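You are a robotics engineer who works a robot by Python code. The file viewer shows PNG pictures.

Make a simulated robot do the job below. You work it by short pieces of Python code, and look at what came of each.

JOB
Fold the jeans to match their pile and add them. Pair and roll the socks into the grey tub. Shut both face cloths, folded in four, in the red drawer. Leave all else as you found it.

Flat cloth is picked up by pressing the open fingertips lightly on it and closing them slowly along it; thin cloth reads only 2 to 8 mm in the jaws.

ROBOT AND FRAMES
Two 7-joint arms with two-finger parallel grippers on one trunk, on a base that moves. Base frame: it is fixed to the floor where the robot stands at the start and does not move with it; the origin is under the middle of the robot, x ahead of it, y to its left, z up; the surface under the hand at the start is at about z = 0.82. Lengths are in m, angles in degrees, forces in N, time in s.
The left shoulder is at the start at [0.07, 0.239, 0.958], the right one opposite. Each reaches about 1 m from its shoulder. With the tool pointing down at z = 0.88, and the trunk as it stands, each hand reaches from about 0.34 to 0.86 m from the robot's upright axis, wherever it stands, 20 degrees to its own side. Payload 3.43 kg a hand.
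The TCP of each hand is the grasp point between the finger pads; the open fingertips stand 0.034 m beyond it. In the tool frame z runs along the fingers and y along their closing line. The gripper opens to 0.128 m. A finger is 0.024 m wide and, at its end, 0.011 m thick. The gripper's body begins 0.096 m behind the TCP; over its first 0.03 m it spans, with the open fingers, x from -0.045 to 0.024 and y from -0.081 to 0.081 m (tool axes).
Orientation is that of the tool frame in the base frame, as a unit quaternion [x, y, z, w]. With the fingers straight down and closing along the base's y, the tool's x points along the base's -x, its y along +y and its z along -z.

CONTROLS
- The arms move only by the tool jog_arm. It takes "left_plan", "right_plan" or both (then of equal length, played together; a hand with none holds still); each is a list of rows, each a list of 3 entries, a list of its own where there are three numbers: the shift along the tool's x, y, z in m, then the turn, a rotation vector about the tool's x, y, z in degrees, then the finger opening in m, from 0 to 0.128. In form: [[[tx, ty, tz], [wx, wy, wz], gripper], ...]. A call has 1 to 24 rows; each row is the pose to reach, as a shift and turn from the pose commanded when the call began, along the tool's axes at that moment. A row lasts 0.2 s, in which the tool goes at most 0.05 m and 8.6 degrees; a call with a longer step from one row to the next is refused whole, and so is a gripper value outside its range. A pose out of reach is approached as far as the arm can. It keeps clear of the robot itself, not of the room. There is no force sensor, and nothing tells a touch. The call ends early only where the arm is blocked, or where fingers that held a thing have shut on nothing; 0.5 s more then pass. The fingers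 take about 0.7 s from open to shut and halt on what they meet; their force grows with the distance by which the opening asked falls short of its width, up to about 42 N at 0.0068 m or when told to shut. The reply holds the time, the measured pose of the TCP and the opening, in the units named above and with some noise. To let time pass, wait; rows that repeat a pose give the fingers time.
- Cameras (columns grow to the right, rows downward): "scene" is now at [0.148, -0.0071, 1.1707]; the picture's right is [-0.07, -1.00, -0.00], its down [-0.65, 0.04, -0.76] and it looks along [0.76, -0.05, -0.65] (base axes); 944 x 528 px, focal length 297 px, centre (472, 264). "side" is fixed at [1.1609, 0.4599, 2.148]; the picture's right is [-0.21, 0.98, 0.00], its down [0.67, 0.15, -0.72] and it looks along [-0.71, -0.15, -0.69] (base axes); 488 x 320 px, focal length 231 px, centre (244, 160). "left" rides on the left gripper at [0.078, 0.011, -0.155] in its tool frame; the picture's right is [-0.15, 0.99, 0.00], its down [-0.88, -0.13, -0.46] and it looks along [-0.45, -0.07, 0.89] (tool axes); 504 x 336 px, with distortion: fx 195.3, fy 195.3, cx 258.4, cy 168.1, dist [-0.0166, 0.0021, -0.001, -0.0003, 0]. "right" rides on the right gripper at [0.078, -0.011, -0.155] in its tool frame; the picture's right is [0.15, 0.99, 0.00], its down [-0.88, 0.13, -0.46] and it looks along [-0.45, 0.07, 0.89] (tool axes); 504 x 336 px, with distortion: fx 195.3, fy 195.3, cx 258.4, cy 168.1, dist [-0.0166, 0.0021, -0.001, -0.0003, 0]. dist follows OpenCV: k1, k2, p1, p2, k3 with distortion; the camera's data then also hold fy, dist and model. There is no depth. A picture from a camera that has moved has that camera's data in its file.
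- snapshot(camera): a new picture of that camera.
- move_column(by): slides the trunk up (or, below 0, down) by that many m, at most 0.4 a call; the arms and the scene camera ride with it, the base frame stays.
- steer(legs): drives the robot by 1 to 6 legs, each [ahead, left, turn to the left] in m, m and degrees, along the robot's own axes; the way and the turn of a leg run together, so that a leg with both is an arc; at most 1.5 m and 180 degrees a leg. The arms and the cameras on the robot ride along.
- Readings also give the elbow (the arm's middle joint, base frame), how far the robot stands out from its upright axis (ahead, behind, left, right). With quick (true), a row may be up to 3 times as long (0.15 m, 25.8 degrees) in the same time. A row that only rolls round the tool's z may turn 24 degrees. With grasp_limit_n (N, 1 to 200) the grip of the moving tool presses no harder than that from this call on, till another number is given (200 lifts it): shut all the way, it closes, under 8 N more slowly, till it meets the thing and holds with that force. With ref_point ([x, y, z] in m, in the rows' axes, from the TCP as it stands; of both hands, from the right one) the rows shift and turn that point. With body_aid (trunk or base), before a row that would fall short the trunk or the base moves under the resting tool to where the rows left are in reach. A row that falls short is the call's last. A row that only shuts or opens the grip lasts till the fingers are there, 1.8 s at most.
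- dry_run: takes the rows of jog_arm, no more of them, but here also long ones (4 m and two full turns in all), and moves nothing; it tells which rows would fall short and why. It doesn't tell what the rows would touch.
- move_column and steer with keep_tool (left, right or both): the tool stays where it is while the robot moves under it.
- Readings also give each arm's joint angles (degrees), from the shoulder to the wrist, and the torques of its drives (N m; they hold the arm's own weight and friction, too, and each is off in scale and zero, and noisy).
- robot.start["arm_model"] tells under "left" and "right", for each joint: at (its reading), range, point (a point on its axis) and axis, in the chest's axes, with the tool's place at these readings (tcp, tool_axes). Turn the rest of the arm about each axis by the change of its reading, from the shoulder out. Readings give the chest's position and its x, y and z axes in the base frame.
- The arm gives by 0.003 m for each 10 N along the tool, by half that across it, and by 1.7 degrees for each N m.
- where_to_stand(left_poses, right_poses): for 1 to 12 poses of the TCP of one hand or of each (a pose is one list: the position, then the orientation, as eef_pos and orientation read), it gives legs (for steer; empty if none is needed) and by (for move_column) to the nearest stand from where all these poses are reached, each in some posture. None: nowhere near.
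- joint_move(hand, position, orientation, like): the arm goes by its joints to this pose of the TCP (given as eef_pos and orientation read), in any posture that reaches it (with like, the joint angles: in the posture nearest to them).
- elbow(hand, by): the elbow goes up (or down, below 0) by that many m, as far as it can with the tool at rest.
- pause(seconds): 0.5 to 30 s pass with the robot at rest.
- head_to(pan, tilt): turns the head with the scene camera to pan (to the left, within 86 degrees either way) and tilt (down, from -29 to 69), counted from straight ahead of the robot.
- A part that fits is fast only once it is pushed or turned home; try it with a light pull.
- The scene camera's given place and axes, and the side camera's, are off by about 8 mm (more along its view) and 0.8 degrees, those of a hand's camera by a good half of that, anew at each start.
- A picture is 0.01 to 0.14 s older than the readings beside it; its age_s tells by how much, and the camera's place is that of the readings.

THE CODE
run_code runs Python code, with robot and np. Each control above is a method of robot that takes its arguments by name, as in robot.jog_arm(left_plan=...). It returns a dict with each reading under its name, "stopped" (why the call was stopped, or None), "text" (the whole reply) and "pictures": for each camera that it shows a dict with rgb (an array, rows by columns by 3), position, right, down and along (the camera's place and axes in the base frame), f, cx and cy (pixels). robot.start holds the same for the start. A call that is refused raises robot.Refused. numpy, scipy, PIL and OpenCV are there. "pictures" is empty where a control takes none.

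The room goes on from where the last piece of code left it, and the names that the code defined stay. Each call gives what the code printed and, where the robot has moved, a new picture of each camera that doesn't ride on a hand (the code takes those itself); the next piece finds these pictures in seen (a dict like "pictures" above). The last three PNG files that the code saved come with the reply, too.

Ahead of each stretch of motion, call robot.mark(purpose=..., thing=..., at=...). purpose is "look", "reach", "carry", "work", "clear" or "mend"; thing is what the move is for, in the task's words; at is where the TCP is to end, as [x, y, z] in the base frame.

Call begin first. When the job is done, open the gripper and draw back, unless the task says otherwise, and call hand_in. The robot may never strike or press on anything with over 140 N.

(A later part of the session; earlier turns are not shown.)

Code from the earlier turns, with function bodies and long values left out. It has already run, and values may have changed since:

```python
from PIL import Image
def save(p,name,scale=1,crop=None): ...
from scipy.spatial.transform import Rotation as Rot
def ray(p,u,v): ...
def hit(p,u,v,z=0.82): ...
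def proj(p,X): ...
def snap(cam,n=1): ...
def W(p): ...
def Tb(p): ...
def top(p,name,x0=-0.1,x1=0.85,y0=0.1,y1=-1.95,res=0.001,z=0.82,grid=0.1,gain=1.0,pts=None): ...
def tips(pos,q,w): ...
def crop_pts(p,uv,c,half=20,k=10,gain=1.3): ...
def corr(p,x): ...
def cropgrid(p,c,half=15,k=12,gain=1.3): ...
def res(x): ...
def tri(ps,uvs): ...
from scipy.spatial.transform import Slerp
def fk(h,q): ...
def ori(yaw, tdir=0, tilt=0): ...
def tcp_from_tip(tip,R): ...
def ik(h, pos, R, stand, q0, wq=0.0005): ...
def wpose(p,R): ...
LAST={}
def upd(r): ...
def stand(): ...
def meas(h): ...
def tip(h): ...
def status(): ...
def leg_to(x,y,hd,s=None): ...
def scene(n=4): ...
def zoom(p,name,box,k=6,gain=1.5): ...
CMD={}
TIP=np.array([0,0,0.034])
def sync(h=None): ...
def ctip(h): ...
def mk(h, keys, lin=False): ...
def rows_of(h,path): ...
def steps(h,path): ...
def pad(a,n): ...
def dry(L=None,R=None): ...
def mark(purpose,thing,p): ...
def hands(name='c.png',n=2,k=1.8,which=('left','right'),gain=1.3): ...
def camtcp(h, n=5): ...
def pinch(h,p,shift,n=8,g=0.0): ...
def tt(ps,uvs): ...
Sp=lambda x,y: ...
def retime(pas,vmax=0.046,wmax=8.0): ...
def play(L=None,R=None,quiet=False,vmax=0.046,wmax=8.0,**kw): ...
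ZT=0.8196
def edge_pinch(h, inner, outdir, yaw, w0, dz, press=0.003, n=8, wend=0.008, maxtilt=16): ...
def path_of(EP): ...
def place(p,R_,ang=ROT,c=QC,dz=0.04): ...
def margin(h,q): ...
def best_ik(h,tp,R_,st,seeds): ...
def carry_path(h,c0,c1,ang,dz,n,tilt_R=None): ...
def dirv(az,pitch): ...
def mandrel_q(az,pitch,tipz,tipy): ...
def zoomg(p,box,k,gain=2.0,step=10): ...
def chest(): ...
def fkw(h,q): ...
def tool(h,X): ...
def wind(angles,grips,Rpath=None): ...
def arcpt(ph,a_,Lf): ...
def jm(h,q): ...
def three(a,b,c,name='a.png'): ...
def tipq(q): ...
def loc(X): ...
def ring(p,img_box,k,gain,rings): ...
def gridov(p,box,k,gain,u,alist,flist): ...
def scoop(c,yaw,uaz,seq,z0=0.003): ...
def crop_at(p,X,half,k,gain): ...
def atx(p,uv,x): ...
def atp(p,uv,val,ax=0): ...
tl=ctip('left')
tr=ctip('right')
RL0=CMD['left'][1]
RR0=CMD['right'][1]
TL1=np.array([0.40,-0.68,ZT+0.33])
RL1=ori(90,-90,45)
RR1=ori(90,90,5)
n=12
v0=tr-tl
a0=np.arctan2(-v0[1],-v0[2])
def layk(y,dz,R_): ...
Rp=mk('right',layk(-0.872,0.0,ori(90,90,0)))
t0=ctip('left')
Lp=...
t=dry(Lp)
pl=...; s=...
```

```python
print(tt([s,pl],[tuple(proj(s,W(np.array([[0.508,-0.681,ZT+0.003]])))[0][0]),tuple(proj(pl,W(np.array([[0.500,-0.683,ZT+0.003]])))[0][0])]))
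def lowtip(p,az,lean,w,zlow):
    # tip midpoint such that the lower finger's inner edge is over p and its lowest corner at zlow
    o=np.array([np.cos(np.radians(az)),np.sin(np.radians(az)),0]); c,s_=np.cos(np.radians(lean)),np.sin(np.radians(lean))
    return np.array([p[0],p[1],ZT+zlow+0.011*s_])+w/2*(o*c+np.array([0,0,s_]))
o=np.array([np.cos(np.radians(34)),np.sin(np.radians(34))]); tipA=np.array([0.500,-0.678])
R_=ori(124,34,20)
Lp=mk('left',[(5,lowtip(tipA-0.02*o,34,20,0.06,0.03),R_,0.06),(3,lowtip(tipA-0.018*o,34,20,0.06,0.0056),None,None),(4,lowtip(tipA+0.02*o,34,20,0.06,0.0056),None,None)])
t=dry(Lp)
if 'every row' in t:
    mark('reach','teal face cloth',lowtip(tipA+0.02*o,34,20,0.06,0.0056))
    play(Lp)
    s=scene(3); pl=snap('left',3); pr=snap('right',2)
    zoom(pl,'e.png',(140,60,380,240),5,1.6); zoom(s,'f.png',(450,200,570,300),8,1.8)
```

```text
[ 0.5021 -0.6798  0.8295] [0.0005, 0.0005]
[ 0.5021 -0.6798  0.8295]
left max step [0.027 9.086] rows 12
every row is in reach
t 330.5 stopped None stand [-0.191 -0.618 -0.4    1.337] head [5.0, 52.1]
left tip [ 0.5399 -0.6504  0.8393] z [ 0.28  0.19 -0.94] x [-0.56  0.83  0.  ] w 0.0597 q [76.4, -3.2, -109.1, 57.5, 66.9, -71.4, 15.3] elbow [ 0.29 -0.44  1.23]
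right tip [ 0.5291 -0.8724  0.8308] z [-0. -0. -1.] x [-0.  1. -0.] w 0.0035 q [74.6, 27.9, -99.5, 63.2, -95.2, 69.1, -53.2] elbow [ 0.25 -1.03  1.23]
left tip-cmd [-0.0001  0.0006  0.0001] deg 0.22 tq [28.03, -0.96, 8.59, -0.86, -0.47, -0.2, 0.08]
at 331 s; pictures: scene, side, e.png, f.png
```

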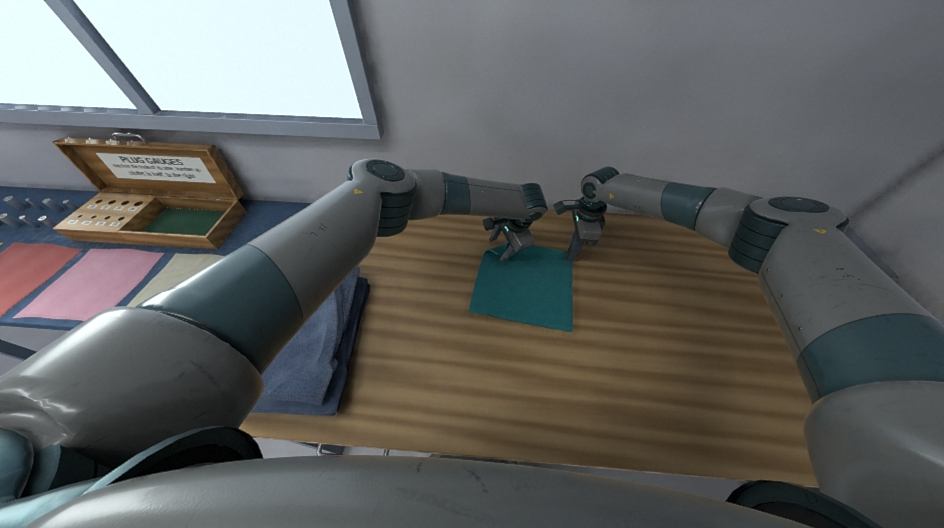

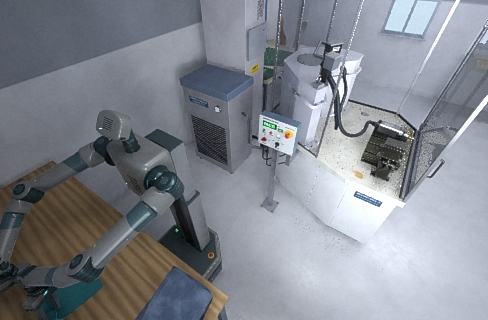

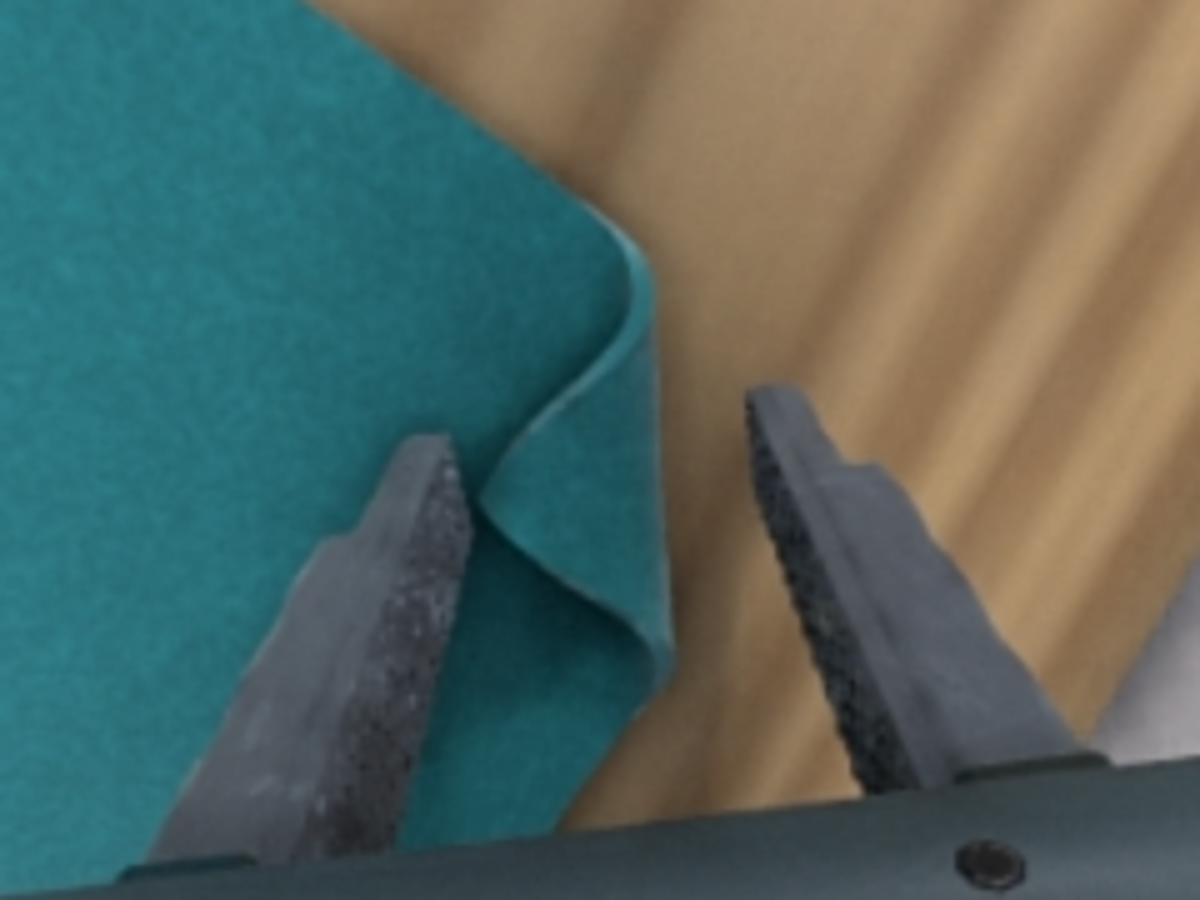

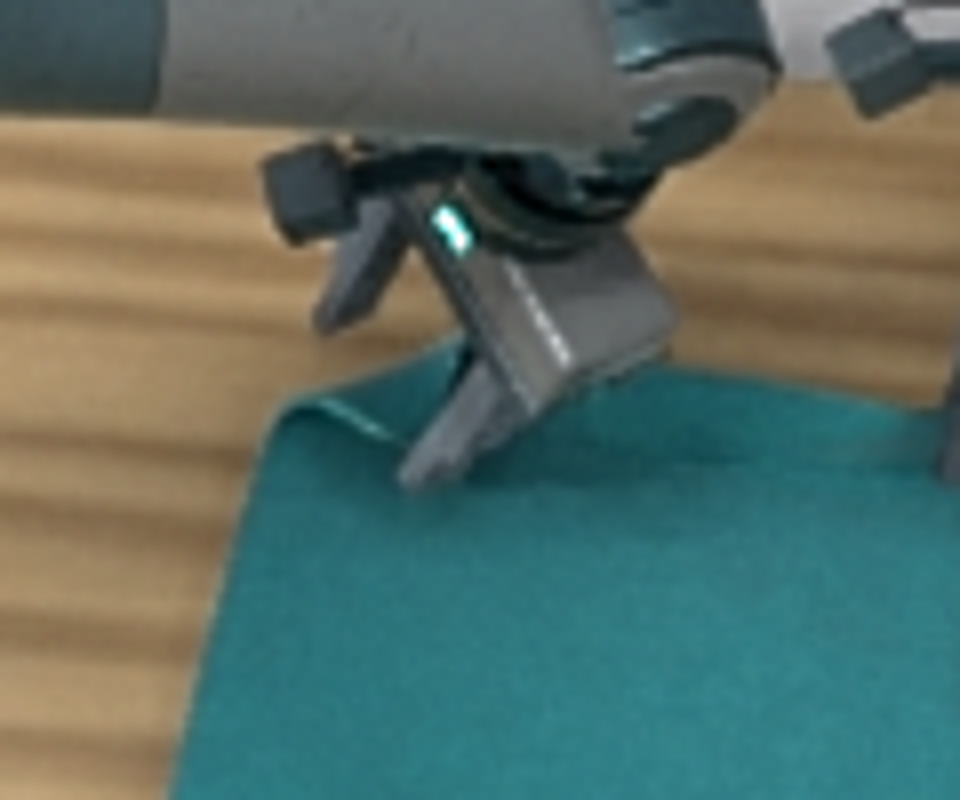

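```python
Lp=mk('left',[(3,lowtip(tipA+0.045*o,34,20,0.066,0.018),None,0.066),(2,lowtip(tipA+0.062*o,34,20,0.066,0.024),None,0.066)])
t=dry(Lp)
if 'every row' in t:
    mark('work','spread the teal face cloth',lowtip(tipA+0.062*o,34,20,0.066,0.024))
    play(Lp)
    s=scene(3); pl=snap('left',3)
    zoom(pl,'e.png',(140,60,380,240),5,1.6); zoom(s,'f.png',(450,200,570,300),8,1.8)
```

```text
left max step [0.011 0.   ] rows 5
every row is in reach
t 332.1 stopped None stand [-0.191 -0.618 -0.4    1.337] head [5.0, 52.1]
left tip [ 0.5766 -0.6254  0.8588] z [ 0.28  0.19 -0.94] x [-0.56  0.83  0.  ] w 0.0667 q [77.5, -2.2, -107.2, 52.5, 68.3, -70.8, 8.5] elbow [ 0.3  -0.43  1.24]
right tip [ 0.5292 -0.8723  0.8307] z [-0. -0. -1.] x [-0.  1. -0.] w 0.0035 q [74.6, 28.0, -99.5, 63.2, -95.2, 69.1, -53.2] elbow [ 0.25 -1.03  1.23]
left tip-cmd [-0.0005  0.0006  0.0001] deg 0.22 tq [28.59, -1.28, 7.7, -1.6, -0.48, 0.05, 0.03]
at 332 s; pictures: scene, side, e.png, f.png
```

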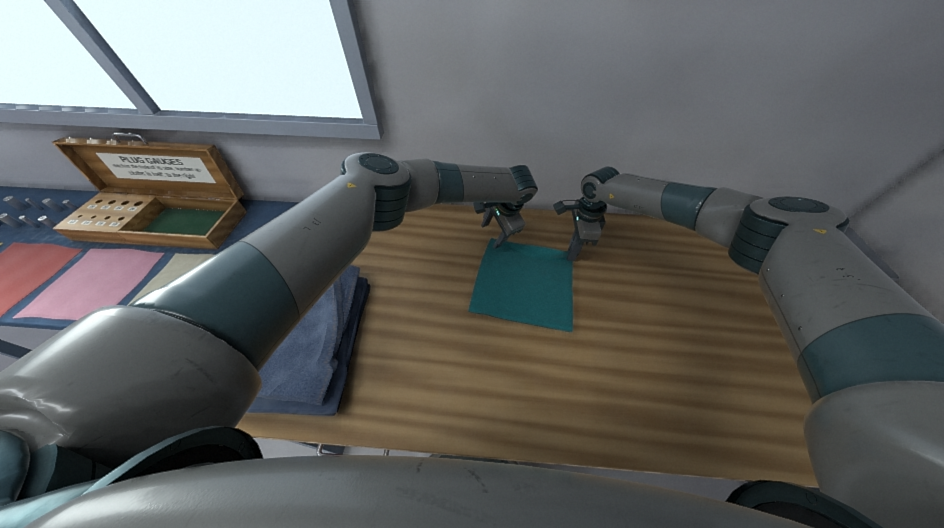

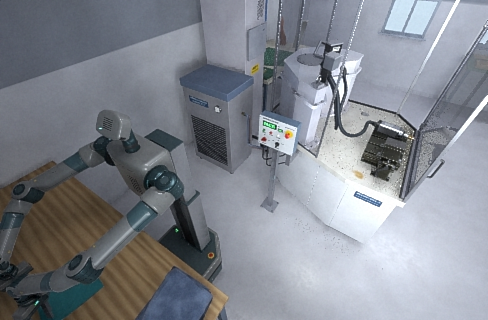

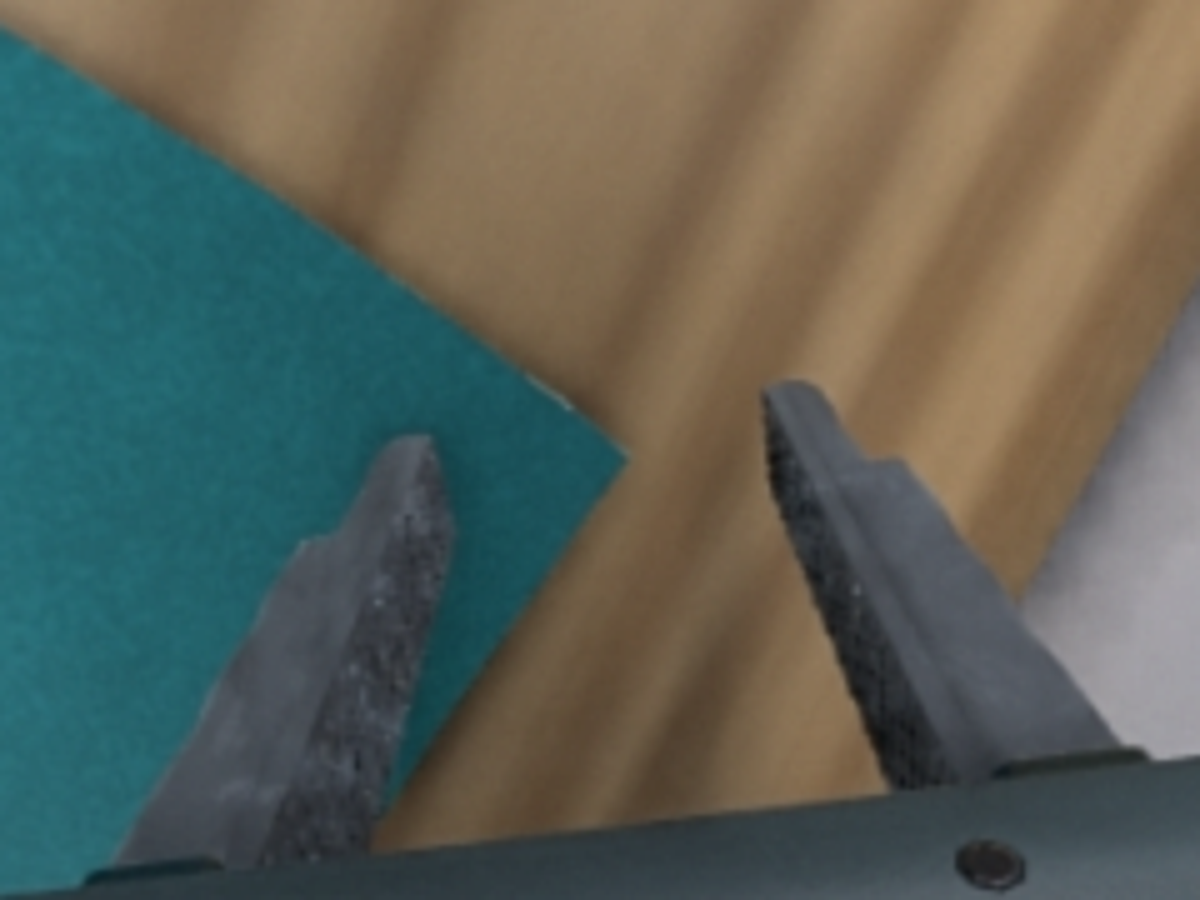

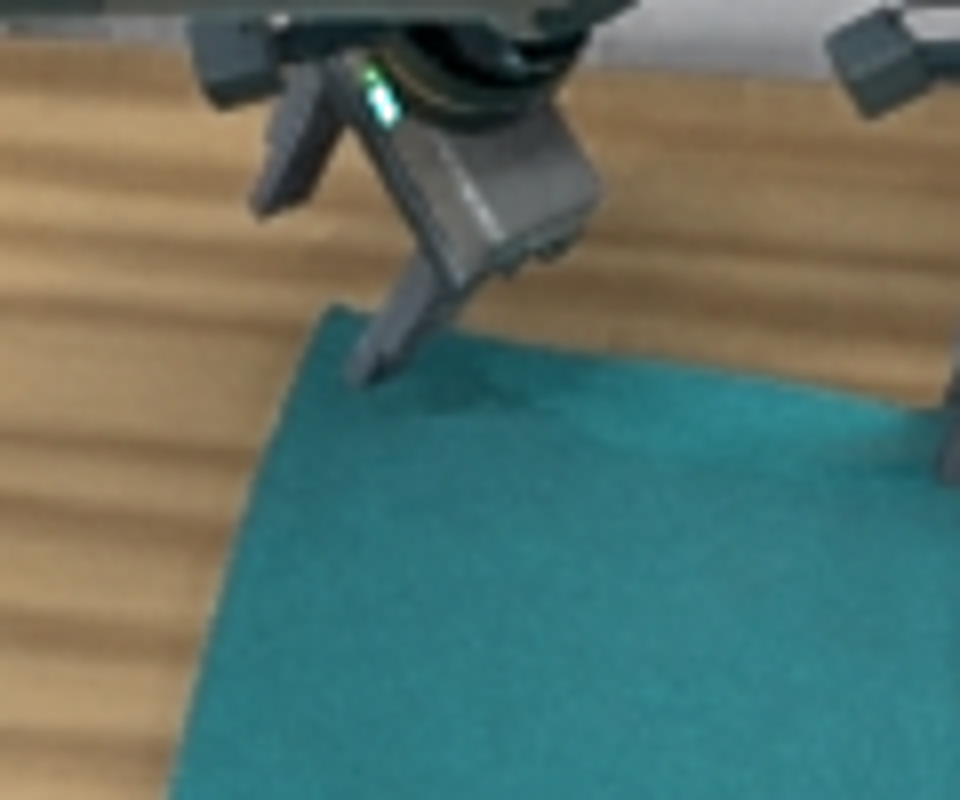

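```python
A=tt([s,pl],[(450+332/8-.5,200+305/8-.5),(140+627/5-.5,60+458/5-.5)])
print(atp(pl,(140+627/5-.5,60+458/5-.5),ZT+0.004,2), atp(pl,(140+385/5-.5,60+838/5-.5),ZT+0.004,2), atp(pl,(140+0/5-.5,60+22/5-.5),ZT+0.004,2))
a=top(s,None,0.24,0.66,-0.54,-0.94,0.0005,ZT+0.004,0.05,1.6); b=top(pl,None,0.24,0.66,-0.54,-0.94,0.0005,ZT+0.004,0.05,1.6); Image.fromarray(np.hstack([a,b])).save('f.png')
st=stand()
for cz in(1.337,1.27,1.22):
    for tp,R_ in[([0.588,-0.632,ZT+0.002],ori(82.5,172.5,2)),([0.565,-0.63,ZT+0.002],ori(82.5,172.5,6))]:
        q,e,ea,el=ik('left',np.array(tp)-R_.apply(TIP),R_,st[:3]+[cz],np.array(LAST['left_joint angles'])); print(cz,q.round(0),round(e,4),round(ea,1))
```

```text
[ 0.6017 -0.6278  0.8216] [0.0007, 0.0007]
[ 0.6003 -0.6268  0.8236] [ 0.5801 -0.7475  0.8236] [ 0.4517 -0.5915  0.8236]
1.337 [  72.  -14. -110.   10.  103.  -67.  -72.] 0.0159 5.0
1.337 [  72.  -14. -109.   10.  103.  -72.  -73.] 0.014 4.5
1.27 [  78.  -15. -118.   10.  113.  -74.  -73.] 0.0075 2.5
1.27 [  78.  -15. -120.   10.  116.  -78.  -73.] 0.0059 2.0
1.22 [  81.  -15. -104.   10.  100.  -80.  -73.] 0.0032 1.1
1.22 [  81.  -15. -109.   10.  107.  -84.  -73.] 0.0016 0.5
at 332 s; pictures: f.png
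```

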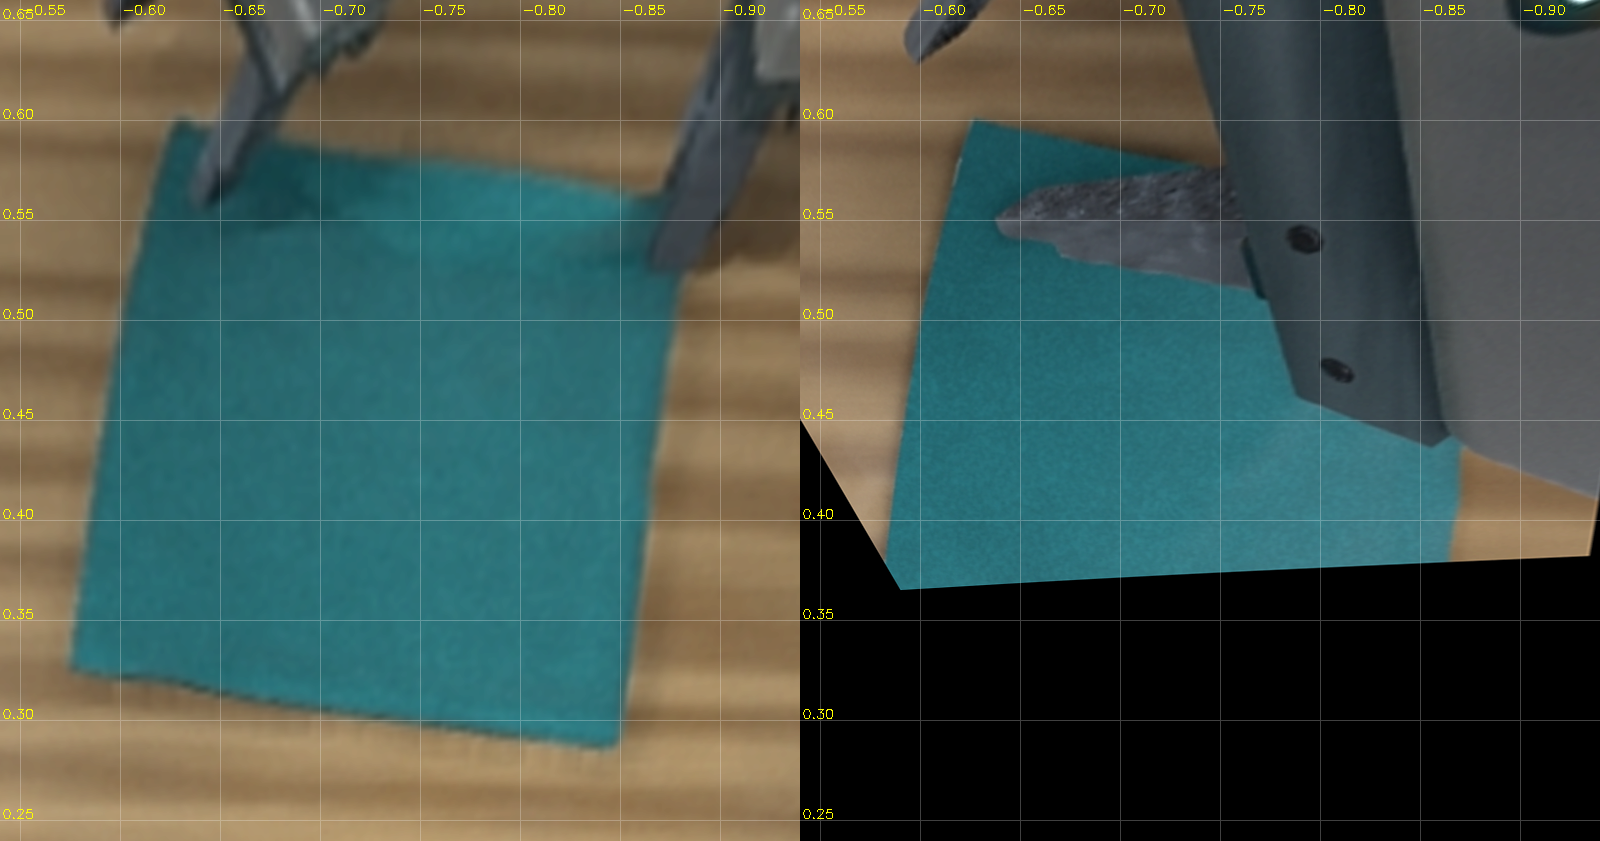

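```python
for stx in([-0.18,-0.74,0,1.337],[-0.18,-0.74,0,1.28],[-0.18,-0.78,0,1.337],[-0.18,-0.78,0,1.29],[-0.18,-0.70,-10,1.337]):
    print(stx)
    for h,tp,R_ in[('left',[0.586,-0.636,ZT+0.002],ori(80,170,2)),('left',[0.565,-0.634,ZT+0.002],ori(80,170,6)),('right',[0.53,-0.872,ZT+0.011],ori(90)),('left',[0.33,-0.59,ZT+0.015],ori(82,-8,45)),('right',[0.31,-0.84,ZT+0.015],ori(82,-8,45)),('left',[0.55,-0.215,ZT+0.002],ori(90))]:
        q,e,ea,el=ik(h,np.array(tp)-R_.apply(TIP),R_,stx,np.array(LAST[h+'_joint angles'])); print('   ',h,q.round(0),round(e,4),round(ea,1))
print(LAST['stands out'])
```

```text
[-0.18, -0.74, 0, 1.337]
    left [ 71.  -1. -93.  22.  86. -74. -76.] 0.0 0.0
    left [ 71.   0. -93.  24.  87. -77. -75.] 0.0 0.0
    right [  74.   17. -100.   61.  -96.   70.  -44.] 0.0 0.0
    left [  65.   37. -123.  127.   -3.  -80.   21.] 0.0 0.0
    right [  78.    8. -141.  124. -161.   96.   59.] 0.0 0.0
    left [  69.   32.  -87.   22.   91.  -70. -100.] 0.0 0.0
[-0.18, -0.74, 0, 1.28]
    left [ 76.   5. -94.  37.  87. -78. -68.] 0.0 0.0
    left [ 76.   6. -94.  38.  88. -81. -67.] 0.0 0.0
    right [ 79.  20. -99.  66. -95.  74. -42.] 0.0 0.0
    left [  71.   38. -122.  134.    2.  -84.   20.] 0.0 0.0
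    right [  76.   16. -129.  131. -161.  103.   47.] 0.0 0.0
    left [ 74.  39. -91.  37.  91. -74. -92.] 0.0 0.0
[-0.18, -0.78, 0, 1.337]
    left [ 71.   5. -94.  29.  86. -73. -75.] 0.0 0.0
    left [ 71.   6. -94.  31.  87. -77. -74.] 0.0 0.0
    right [  74.   13. -100.   58.  -96.   71.  -42.] 0.0 0.0
    left [  65.   43. -123.  128.   -6.  -76.   19.] 0.0 0.0
    right [  72.    9. -132.  121. -161.   99.   51.] 0.0 0.0
    left [  69.   29.  -88.   10.   94.  -69. -110.] 0.0051 1.6
[-0.18, -0.78, 0, 1.29]
    left [ 75.  10. -95.  39.  87. -77. -70.] 0.0 0.0
    left [ 76.  10. -97.  40.  90. -79. -69.] 0.0 0.0
    right [ 78.  15. -99.  63. -95.  74. -40.] 0.0 0.0
    left [  69.   45. -122.  134.   -1.  -79.   16.] 0.0 0.0
    right [  71.   13. -123.  127. -161.  105.   43.] 0.0 0.0
    left [  73.   33.  -87.   19.   91.  -74. -105.] 0.0 0.0
[-0.18, -0.7, -10, 1.337]
    left [ 73.  16. -98.  46.  88. -71. -59.] 0.0 0.0
    left [ 73.  17. -98.  47.  90. -75. -59.] 0.0 0.0
    right [ 73.   5. -99.  46. -95.  71. -56.] 0.0 0.0
    left [  65.   38. -127.  130.   -4.  -90.   30.] 0.0 0.0
    right [  82.    3. -144.  121. -161.   88.   57.] 0.0015 1.2
    left [ 68.  53. -94.  51.  93. -65. -82.] 0.0 0.0
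[0.81, 0.3, 0.3, 0.49]
at 332 s; pictures: none, as the robot has not moved
```

```python
mark('reach','teal face cloth',[0.585,-0.64,ZT+0.003])
b0={h:tip(h) for h in('left','right')}
r=upd(robot.steer(legs=[leg_to(-0.187,-0.74,-4)],keep_tool='both')); print(r['stopped']); sync(); status()
print({h:tip(h)-b0[h] for h in b0})
s=scene(3); pl=snap('left',3); pr=snap('right',2)
a=top(s,None,0.24,0.66,-0.54,-0.94,0.0006,ZT+0.004,0.05,1.6); b=top(pl,None,0.24,0.66,-0.54,-0.94,0.0006,ZT+0.004,0.05,1.6); c=top(pr,None,0.24,0.66,-0.54,-0.94,0.0006,ZT+0.004,0.05,1.6); Image.fromarray(np.hstack([a,b,c])).save('f.png')
```

```text
None
t 335.3 stopped None stand [-0.187 -0.735 -4.1    1.338] head [5.0, 52.1]
left tip [ 0.5777 -0.6236  0.8587] z [ 0.28  0.19 -0.94] x [-0.56  0.83  0.  ] w 0.0667 q [80.1, 18.7, -109.4, 72.7, 65.5, -68.7, 12.6] elbow [ 0.31 -0.43  1.26]
right tip [ 0.5293 -0.8705  0.8313] z [-0.  0. -1.] x [0.01 1.   0.  ] w 0.0035 q [74.8, 11.3, -100.6, 56.4, -95.5, 70.4, -46.4] elbow [ 0.27 -1.06  1.22]
{'left': array([ 0.0011,  0.0018, -0.0001]), 'right': array([0.0001, 0.0018, 0.0006])}
at 335 s; pictures: scene, side
```

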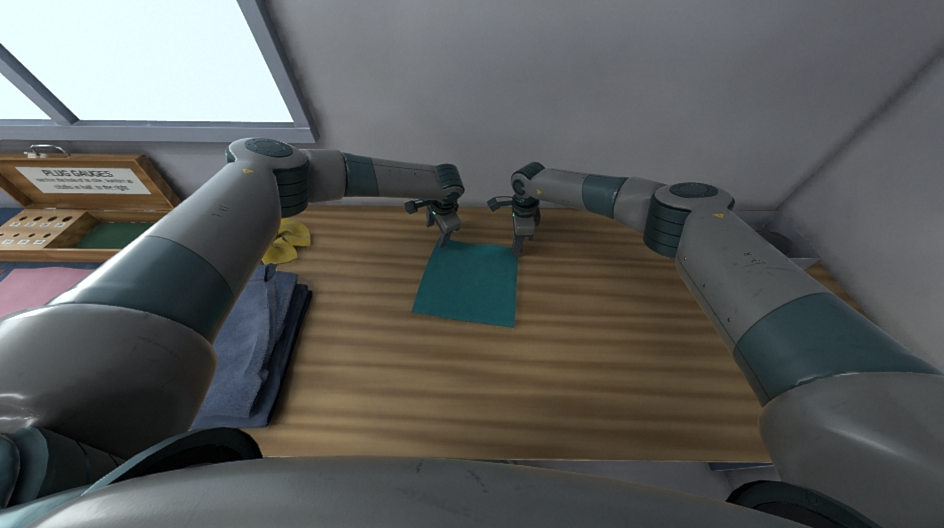

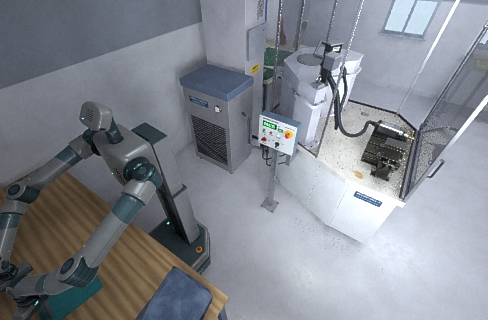

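```python
A=atp(pl,(0,0),ZT,2)*0+np.array([0.601,-0.626,ZT])
im=top(pl,'f.png',0.50,0.66,-0.56,-0.76,0.0003,ZT+0.004,0.02,1.6,pts=[A])
e1=np.array([0.983,-0.182]); e2=np.array([0.182,0.983])
inner=A[:2]-0.034*e1-0.016*e2
EP=edge_pinch('left',inner,-10.5,79.5,0.048,0.003,press=0.0012,n=7,wend=0.008,maxtilt=8)
Lp=mk('left',[(6,EP[0][0]+[0,0,0.018],EP[0][1],0.048),(2,EP[0][0],None,None)])
t=dry(Lp+path_of(EP[1:]))
if 'every row' in t:
    mark('reach','teal face cloth',EP[-1][0])
    play(Lp+path_of(EP[1:]+[EP[-1]]))
    s=scene(3); pl=snap('left',3)
    zoom(pl,'e.png',(140,60,380,240),5,1.6)
```

```text
left max step [0.01  8.275] rows 15
every row is in reach
t 339.1 stopped None stand [-0.187 -0.735 -4.1    1.338] head [5.0, 52.1]
left tip [ 0.57   -0.6374  0.8228] z [-0.13  0.03 -0.99] x [0.19 0.98 0.  ] w 0.0043 q [73.0, 7.0, -98.0, 31.7, 91.8, -77.5, -71.3] elbow [ 0.31 -0.51  1.21]
right tip [ 0.5291 -0.8712  0.8314] z [-0.  0. -1.] x [0.01 1.   0.  ] w 0.0035 q [74.8, 11.3, -100.6, 56.4, -95.5, 70.4, -46.4] elbow [ 0.27 -1.06  1.22]
left tip-cmd [ 0.0014 -0.0011  0.002 ] deg 0.34 tq [26.25, 0.82, 5.13, -0.68, -0.13, -0.32, 0.07]
at 339 s; pictures: scene, side, f.png, e.png
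```

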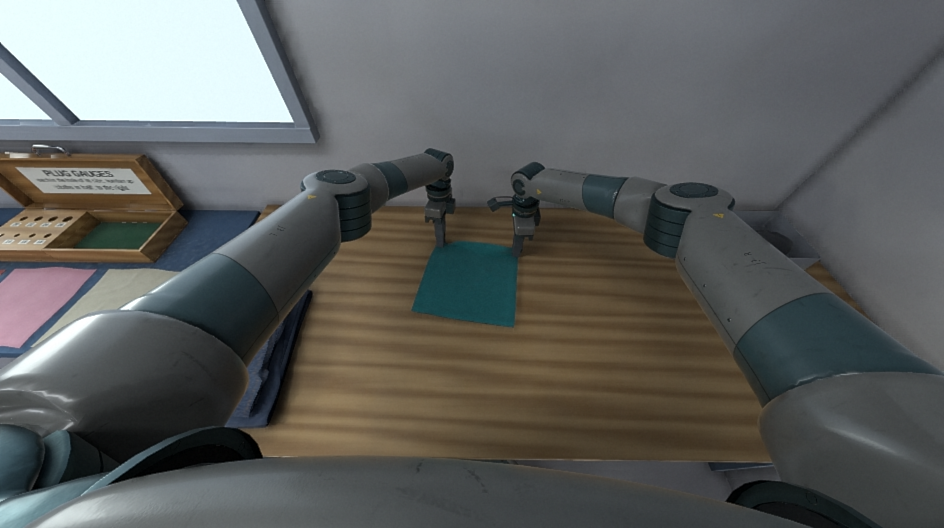

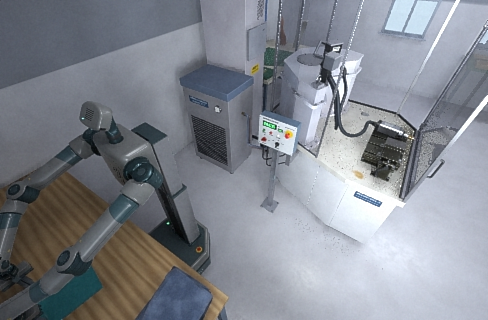

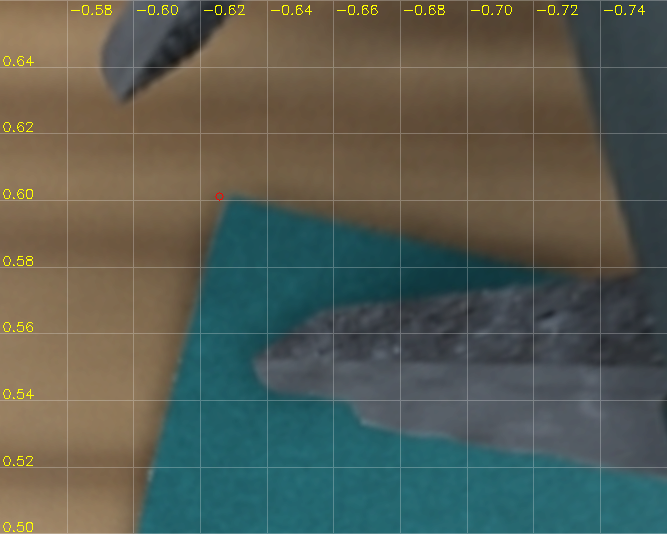

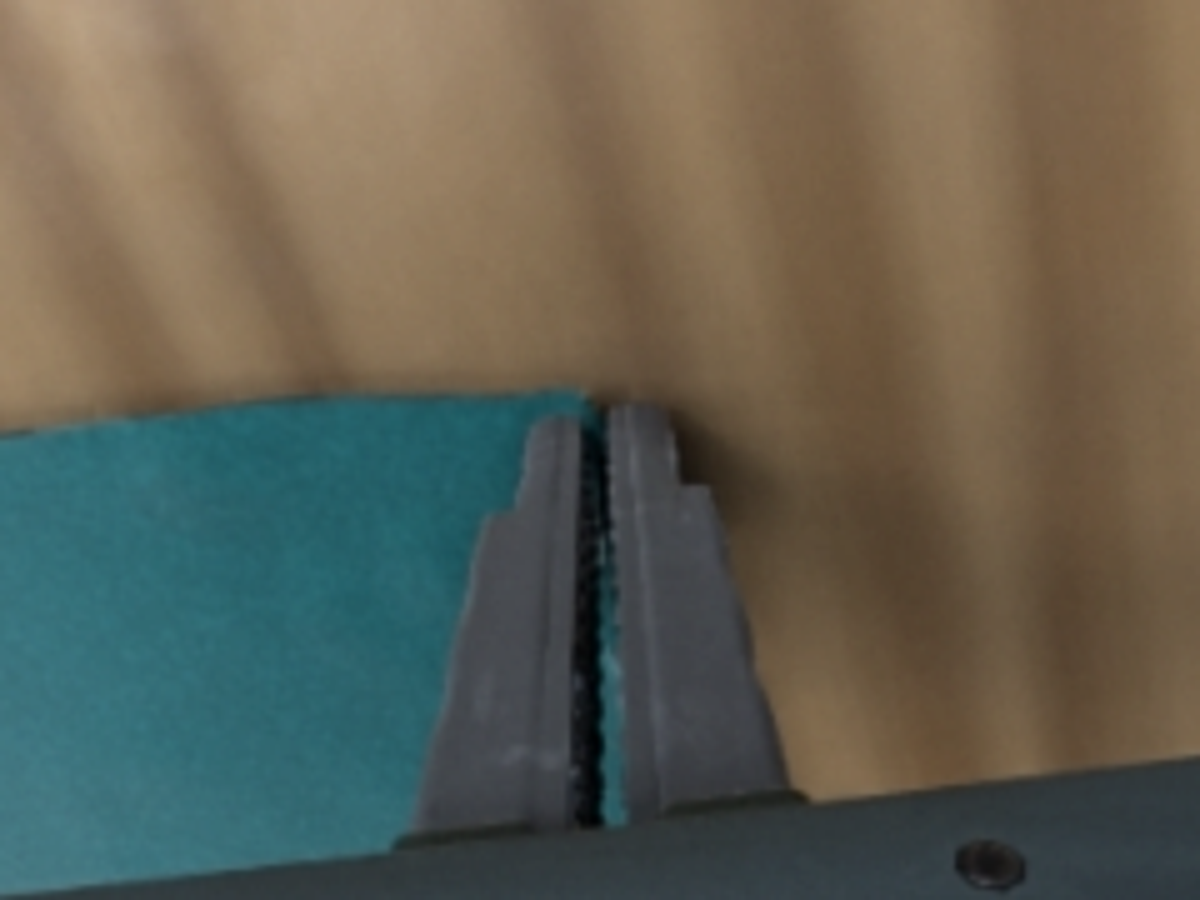

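```python
def foldpath(h,end,Rend,apex,n=(4,4,3,2)):
    t0=ctip(h); R0=CMD[h][1]; end=np.array(end,float)
    def P(f,z): return np.r_[t0[:2]+(end[:2]-t0[:2])*f,z]
    Rm=lambda f: Slerp([0,1],Rot.concatenate([R0,Rend]))(f)
    return mk(h,[(n[0],P(0.22,ZT+apex*0.62),Rm(0.25),None),(n[1],P(0.52,ZT+apex),Rm(0.55),None),(n[2],P(0.82,ZT+apex*0.55),Rm(0.88),None),(n[3]+1,end,Rend,None)])
EL=np.array([0.358,-0.595,ZT+0.014]); ER=np.array([0.316,-0.844,ZT+0.013])
Lp=foldpath('left',EL,ori(82,-8,28),0.092); Rp=foldpath('right',ER,ori(82,-8,28),0.097)
t=dry(Lp,Rp)
if 'every row' in t:
    mark('work','fold the teal face cloth in half',EL)
    play(Lp,Rp)
    s=scene(3); pl=snap('left',2); pr=snap('right',2)
    Image.fromarray(np.hstack([top(p,None,0.24,0.54,-0.54,-0.92,0.0006,ZT+0.006,0.02,1.6) for p in(s,pl,pr)])).save('f.png')
```

```text
left max step [0.031 3.969] rows 14
right max step [0.031 3.202] rows 14
every row is in reach
t 342.4 stopped None stand [-0.187 -0.735 -4.1    1.338] head [5.0, 52.1]
left tip [ 0.357  -0.595   0.8339] z [ 0.46 -0.07 -0.88] x [ 0.14  0.99 -0.  ] w 0.0043 q [68.9, 41.9, -112.5, 123.7, 25.0, -71.5, 7.1] elbow [ 0.23 -0.26  1.2 ]
right tip [ 0.3148 -0.8428  0.8326] z [ 0.46 -0.06 -0.88] x [0.14 0.99 0.  ] w 0.0035 q [69.2, 22.1, -114.2, 120.5, -150.3, 85.9, 25.9] elbow [ 0.23 -1.14  1.18]
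left tip-cmd [-0.001  -0.      0.0003] deg 0.33 tq [18.22, 4.98, 7.95, 2.2, -0.65, -0.9, 0.11]
right tip-cmd [-0.0012  0.0012 -0.    ] deg 0.05 tq [18.6, 1.23, 6.3, 3.38, -0.2, 0.98, 0.03]
at 342 s; pictures: scene, side, f.png
```

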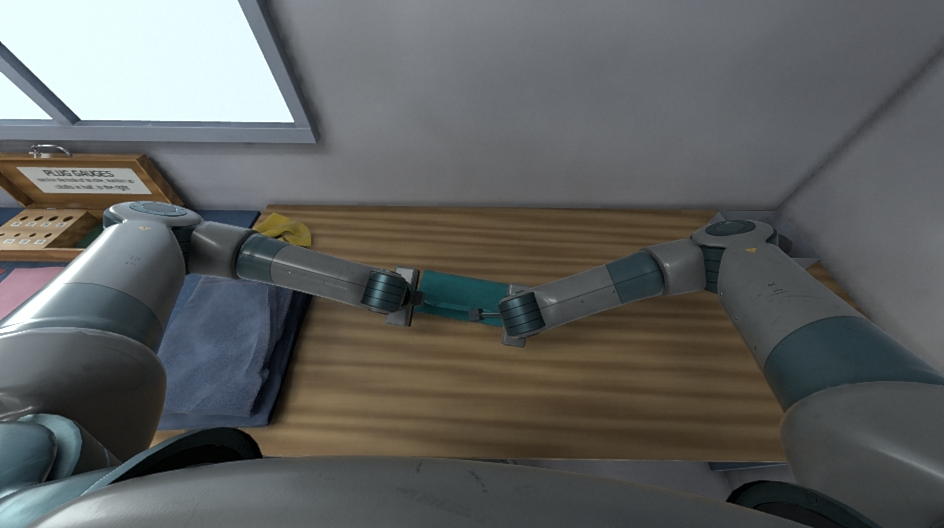

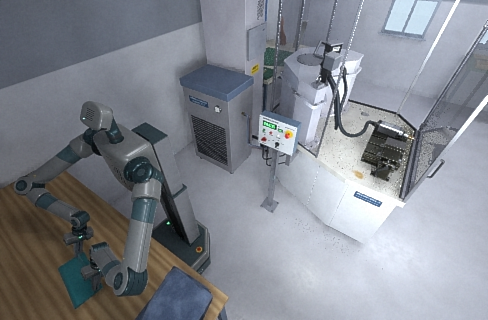

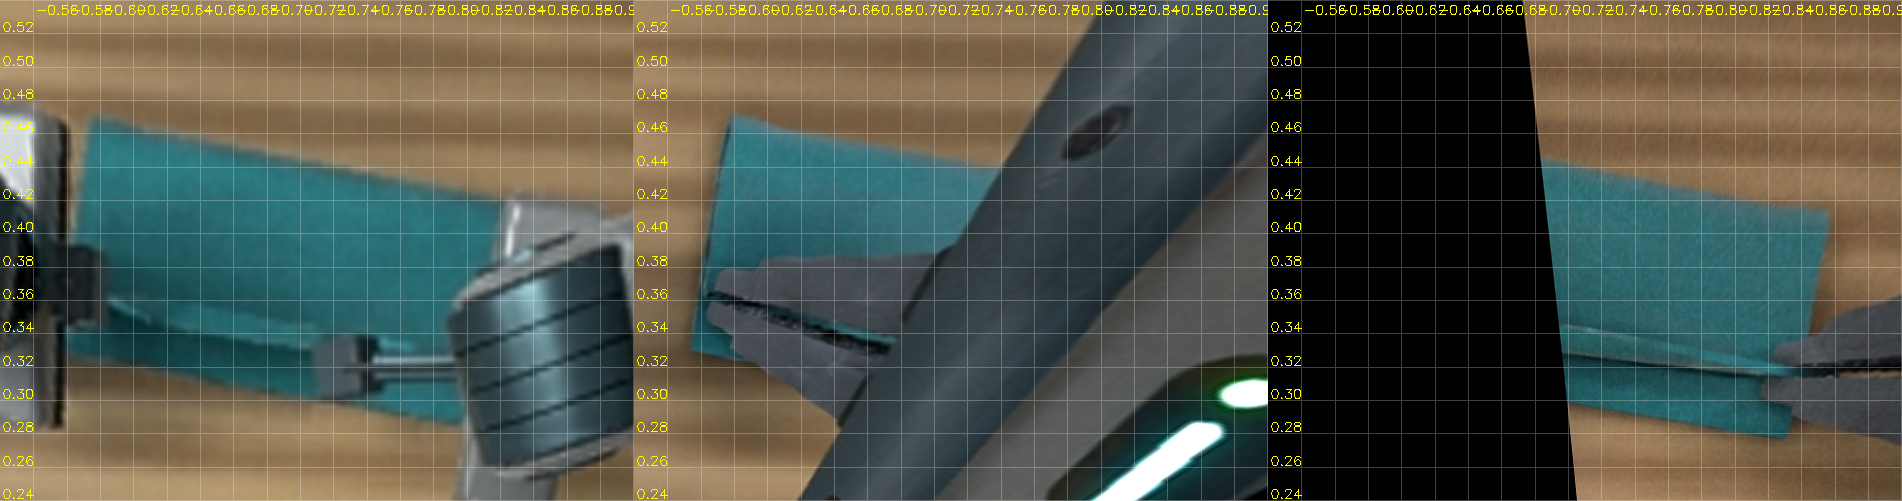

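```python
tl=ctip('left'); tr=ctip('right'); zf=CMD['left'][1].apply([0,0,1])
Lp=mk('left',[(3,tl+[-0.004,0,0.007],None,0.03),(3,tl-0.055*zf+[-0.012,0,0.0],None,0.034),(5,[0.37,-0.48,1.0],ori(95,0,10),0.05),(7,[0.49,-0.25,1.01],ori(120),0.05)])
Rp=mk('right',[(3,tr+[-0.003,0,0.005],None,0.022),(3,tr-0.055*zf+[-0.012,0,0.0],None,0.03),(12,[0.385,-0.625,ZT+0.09],ori(172),0.058)])
t=dry(Lp,Rp)
dmin=min(np.linalg.norm((a[0]-b[0])[:2]) for a,b in zip(Lp,Rp)); print(dmin)
if 'every row' in t:
    mark('clear','teal face cloth',[0.385,-0.625,ZT+0.09])
    play(Lp,Rp)
    s=scene(3); pl=snap('left',3); pr=snap('right',3); Y_l1=pl; Y_s1=s
    Image.fromarray(np.hstack([top(p,None,0.24,0.54,-0.54,-0.92,0.0004,ZT+0.006,0.02,1.6) for p in(s,pr)])).save('f.png')
```

```text
left max step [0.044 4.419] rows 18
right max step [0.04 7.78] rows 18
every row is in reach
0.2523111906927243
t 347.4 stopped None stand [-0.187 -0.735 -4.1    1.337] head [5.0, 52.1]
left tip [ 0.4915 -0.2513  1.0095] z [ 0.01  0.   -1.  ] x [-0.5   0.87 -0.  ] w 0.0503 q [92.2, 60.7, -102.2, 78.1, 92.8, -79.8, -38.8] elbow [ 0.16 -0.16  1.34]
right tip [ 0.3857 -0.6264  0.9087] z [ 0.  0. -1.] x [-0.99  0.14 -0.  ] w 0.0577 q [87.1, -6.9, -111.7, 76.7, -88.2, 68.4, -92.3] elbow [ 0.29 -0.93  1.3 ]
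left tip-cmd [ 0.0015 -0.0013 -0.0005] deg 0.35 tq [20.13, -0.56, 10.82, -1.77, -0.15, 0.08, 0.05]
right tip-cmd [ 0.0007 -0.0014 -0.0009] deg 0.13 tq [23.17, -1.11, 7.79, -1.0, -0.14, 0.05, -0.03]
at 347 s; pictures: scene, side, f.png
```

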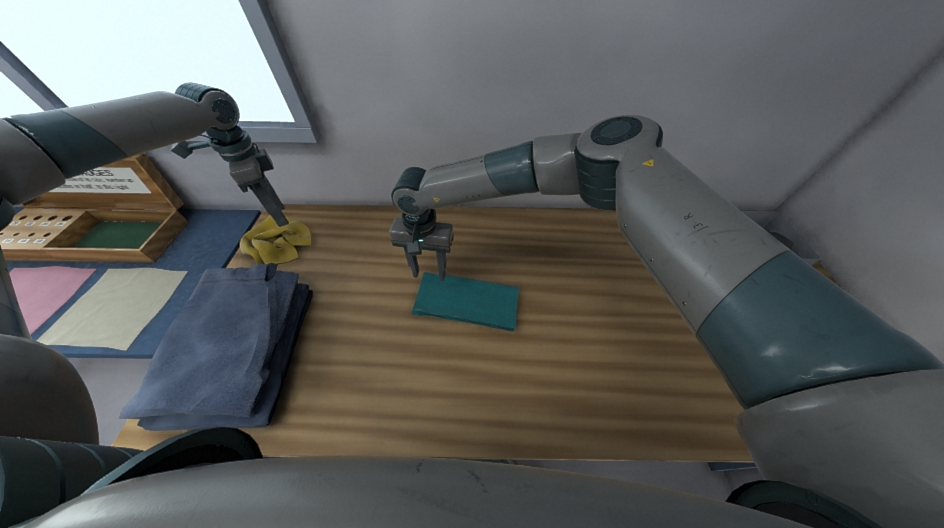

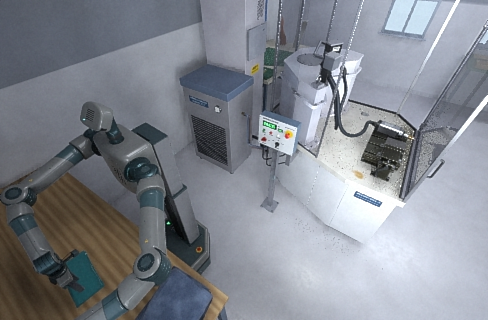

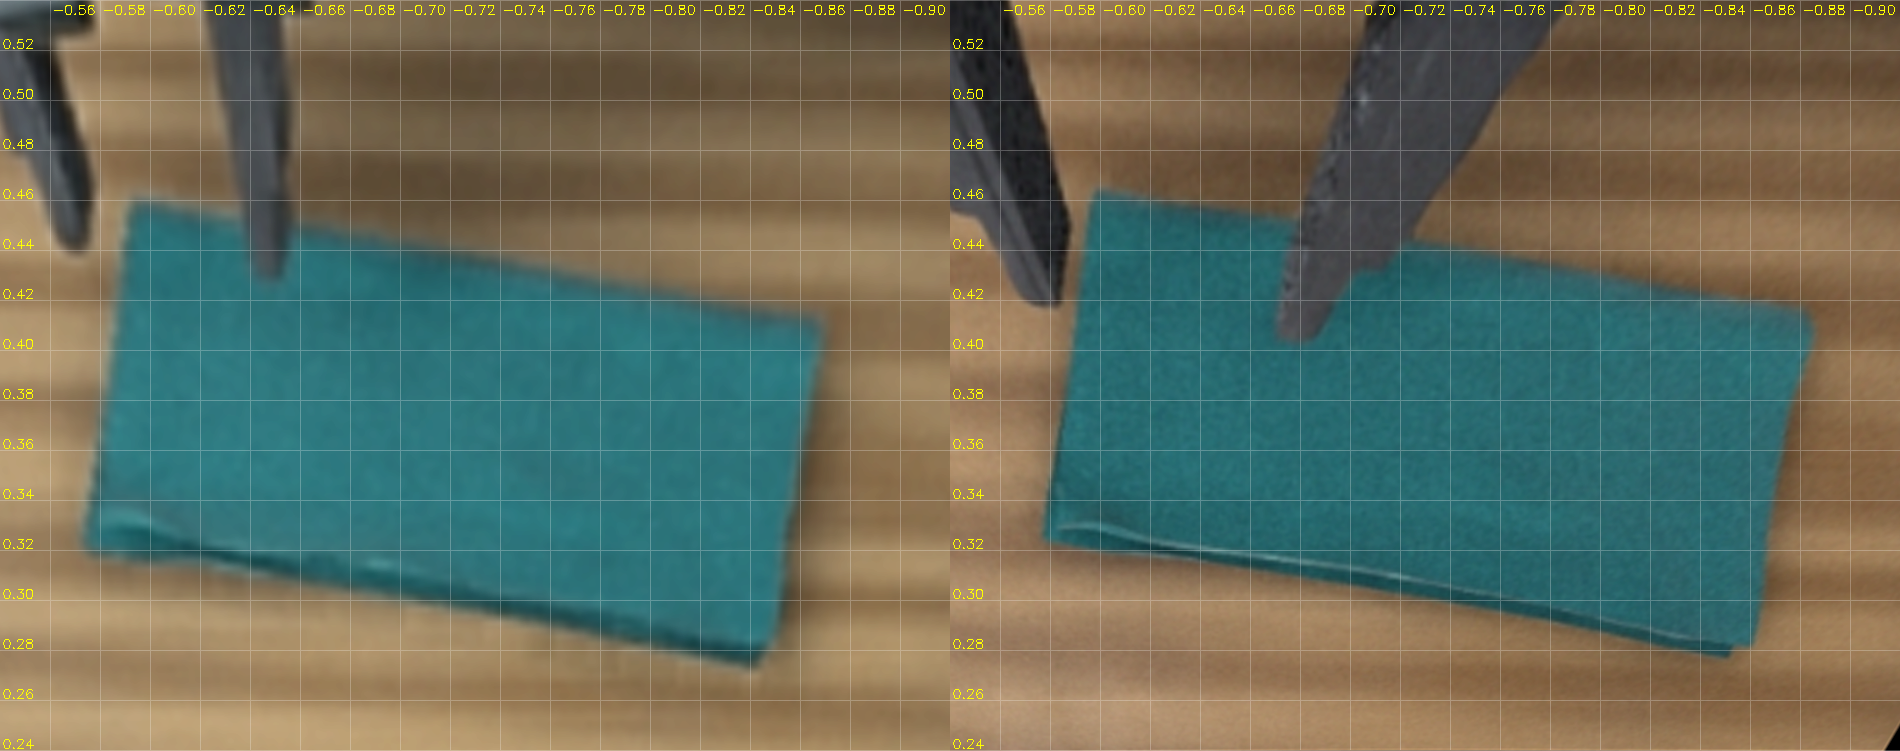

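```python
eS=np.array([np.cos(np.radians(80.5)),np.sin(np.radians(80.5))]); ML=np.array([0.392,-0.587]); MR=np.array([0.343,-0.864])
inner=ML-0.040*eS
EP=edge_pinch('right',inner,80.5,170.5,0.054,0.0055,press=0.002,n=8,wend=0.012,maxtilt=13)
Rp=mk('right',[(3,EP[0][0]+[0,0,0.02],EP[0][1],0.054),(2,EP[0][0],None,None)])
t=dry(R=Rp+path_of(EP[1:]))
if 'every row' in t:
    mark('reach','teal face cloth',EP[-1][0])
    play(R=Rp+path_of(EP[1:]+[EP[-1]]))
    s=scene(2); pr=snap('right',3)
    zoom(pr,'e.png',(100,0,400,240),4,1.6)
```

```text
right max step [0.032 1.777] rows 13
every row is in reach
t 350.6 stopped None stand [-0.187 -0.735 -4.1    1.337] head [5.0, 52.1]
left tip [ 0.4909 -0.2508  1.0095] z [ 0.01  0.   -1.  ] x [-0.5   0.87 -0.  ] w 0.0503 q [92.1, 60.5, -102.2, 77.9, 92.8, -79.8, -38.9] elbow [ 0.16 -0.17  1.34]
right tip [ 0.3864 -0.6201  0.8251] z [-0.04 -0.23 -0.97] x [-0.99  0.16  0.  ] w 0.0082 q [77.1, -20.2, -118.1, 51.6, -87.6, 77.0, -100.3] elbow [ 0.26 -0.84  1.24]
right tip-cmd [0.0001 0.0005 0.0034] deg 0.33 tq [18.53, -2.07, 3.61, -1.92, -0.71, -0.41, 0.0]
at 351 s; pictures: scene, side, e.png
```

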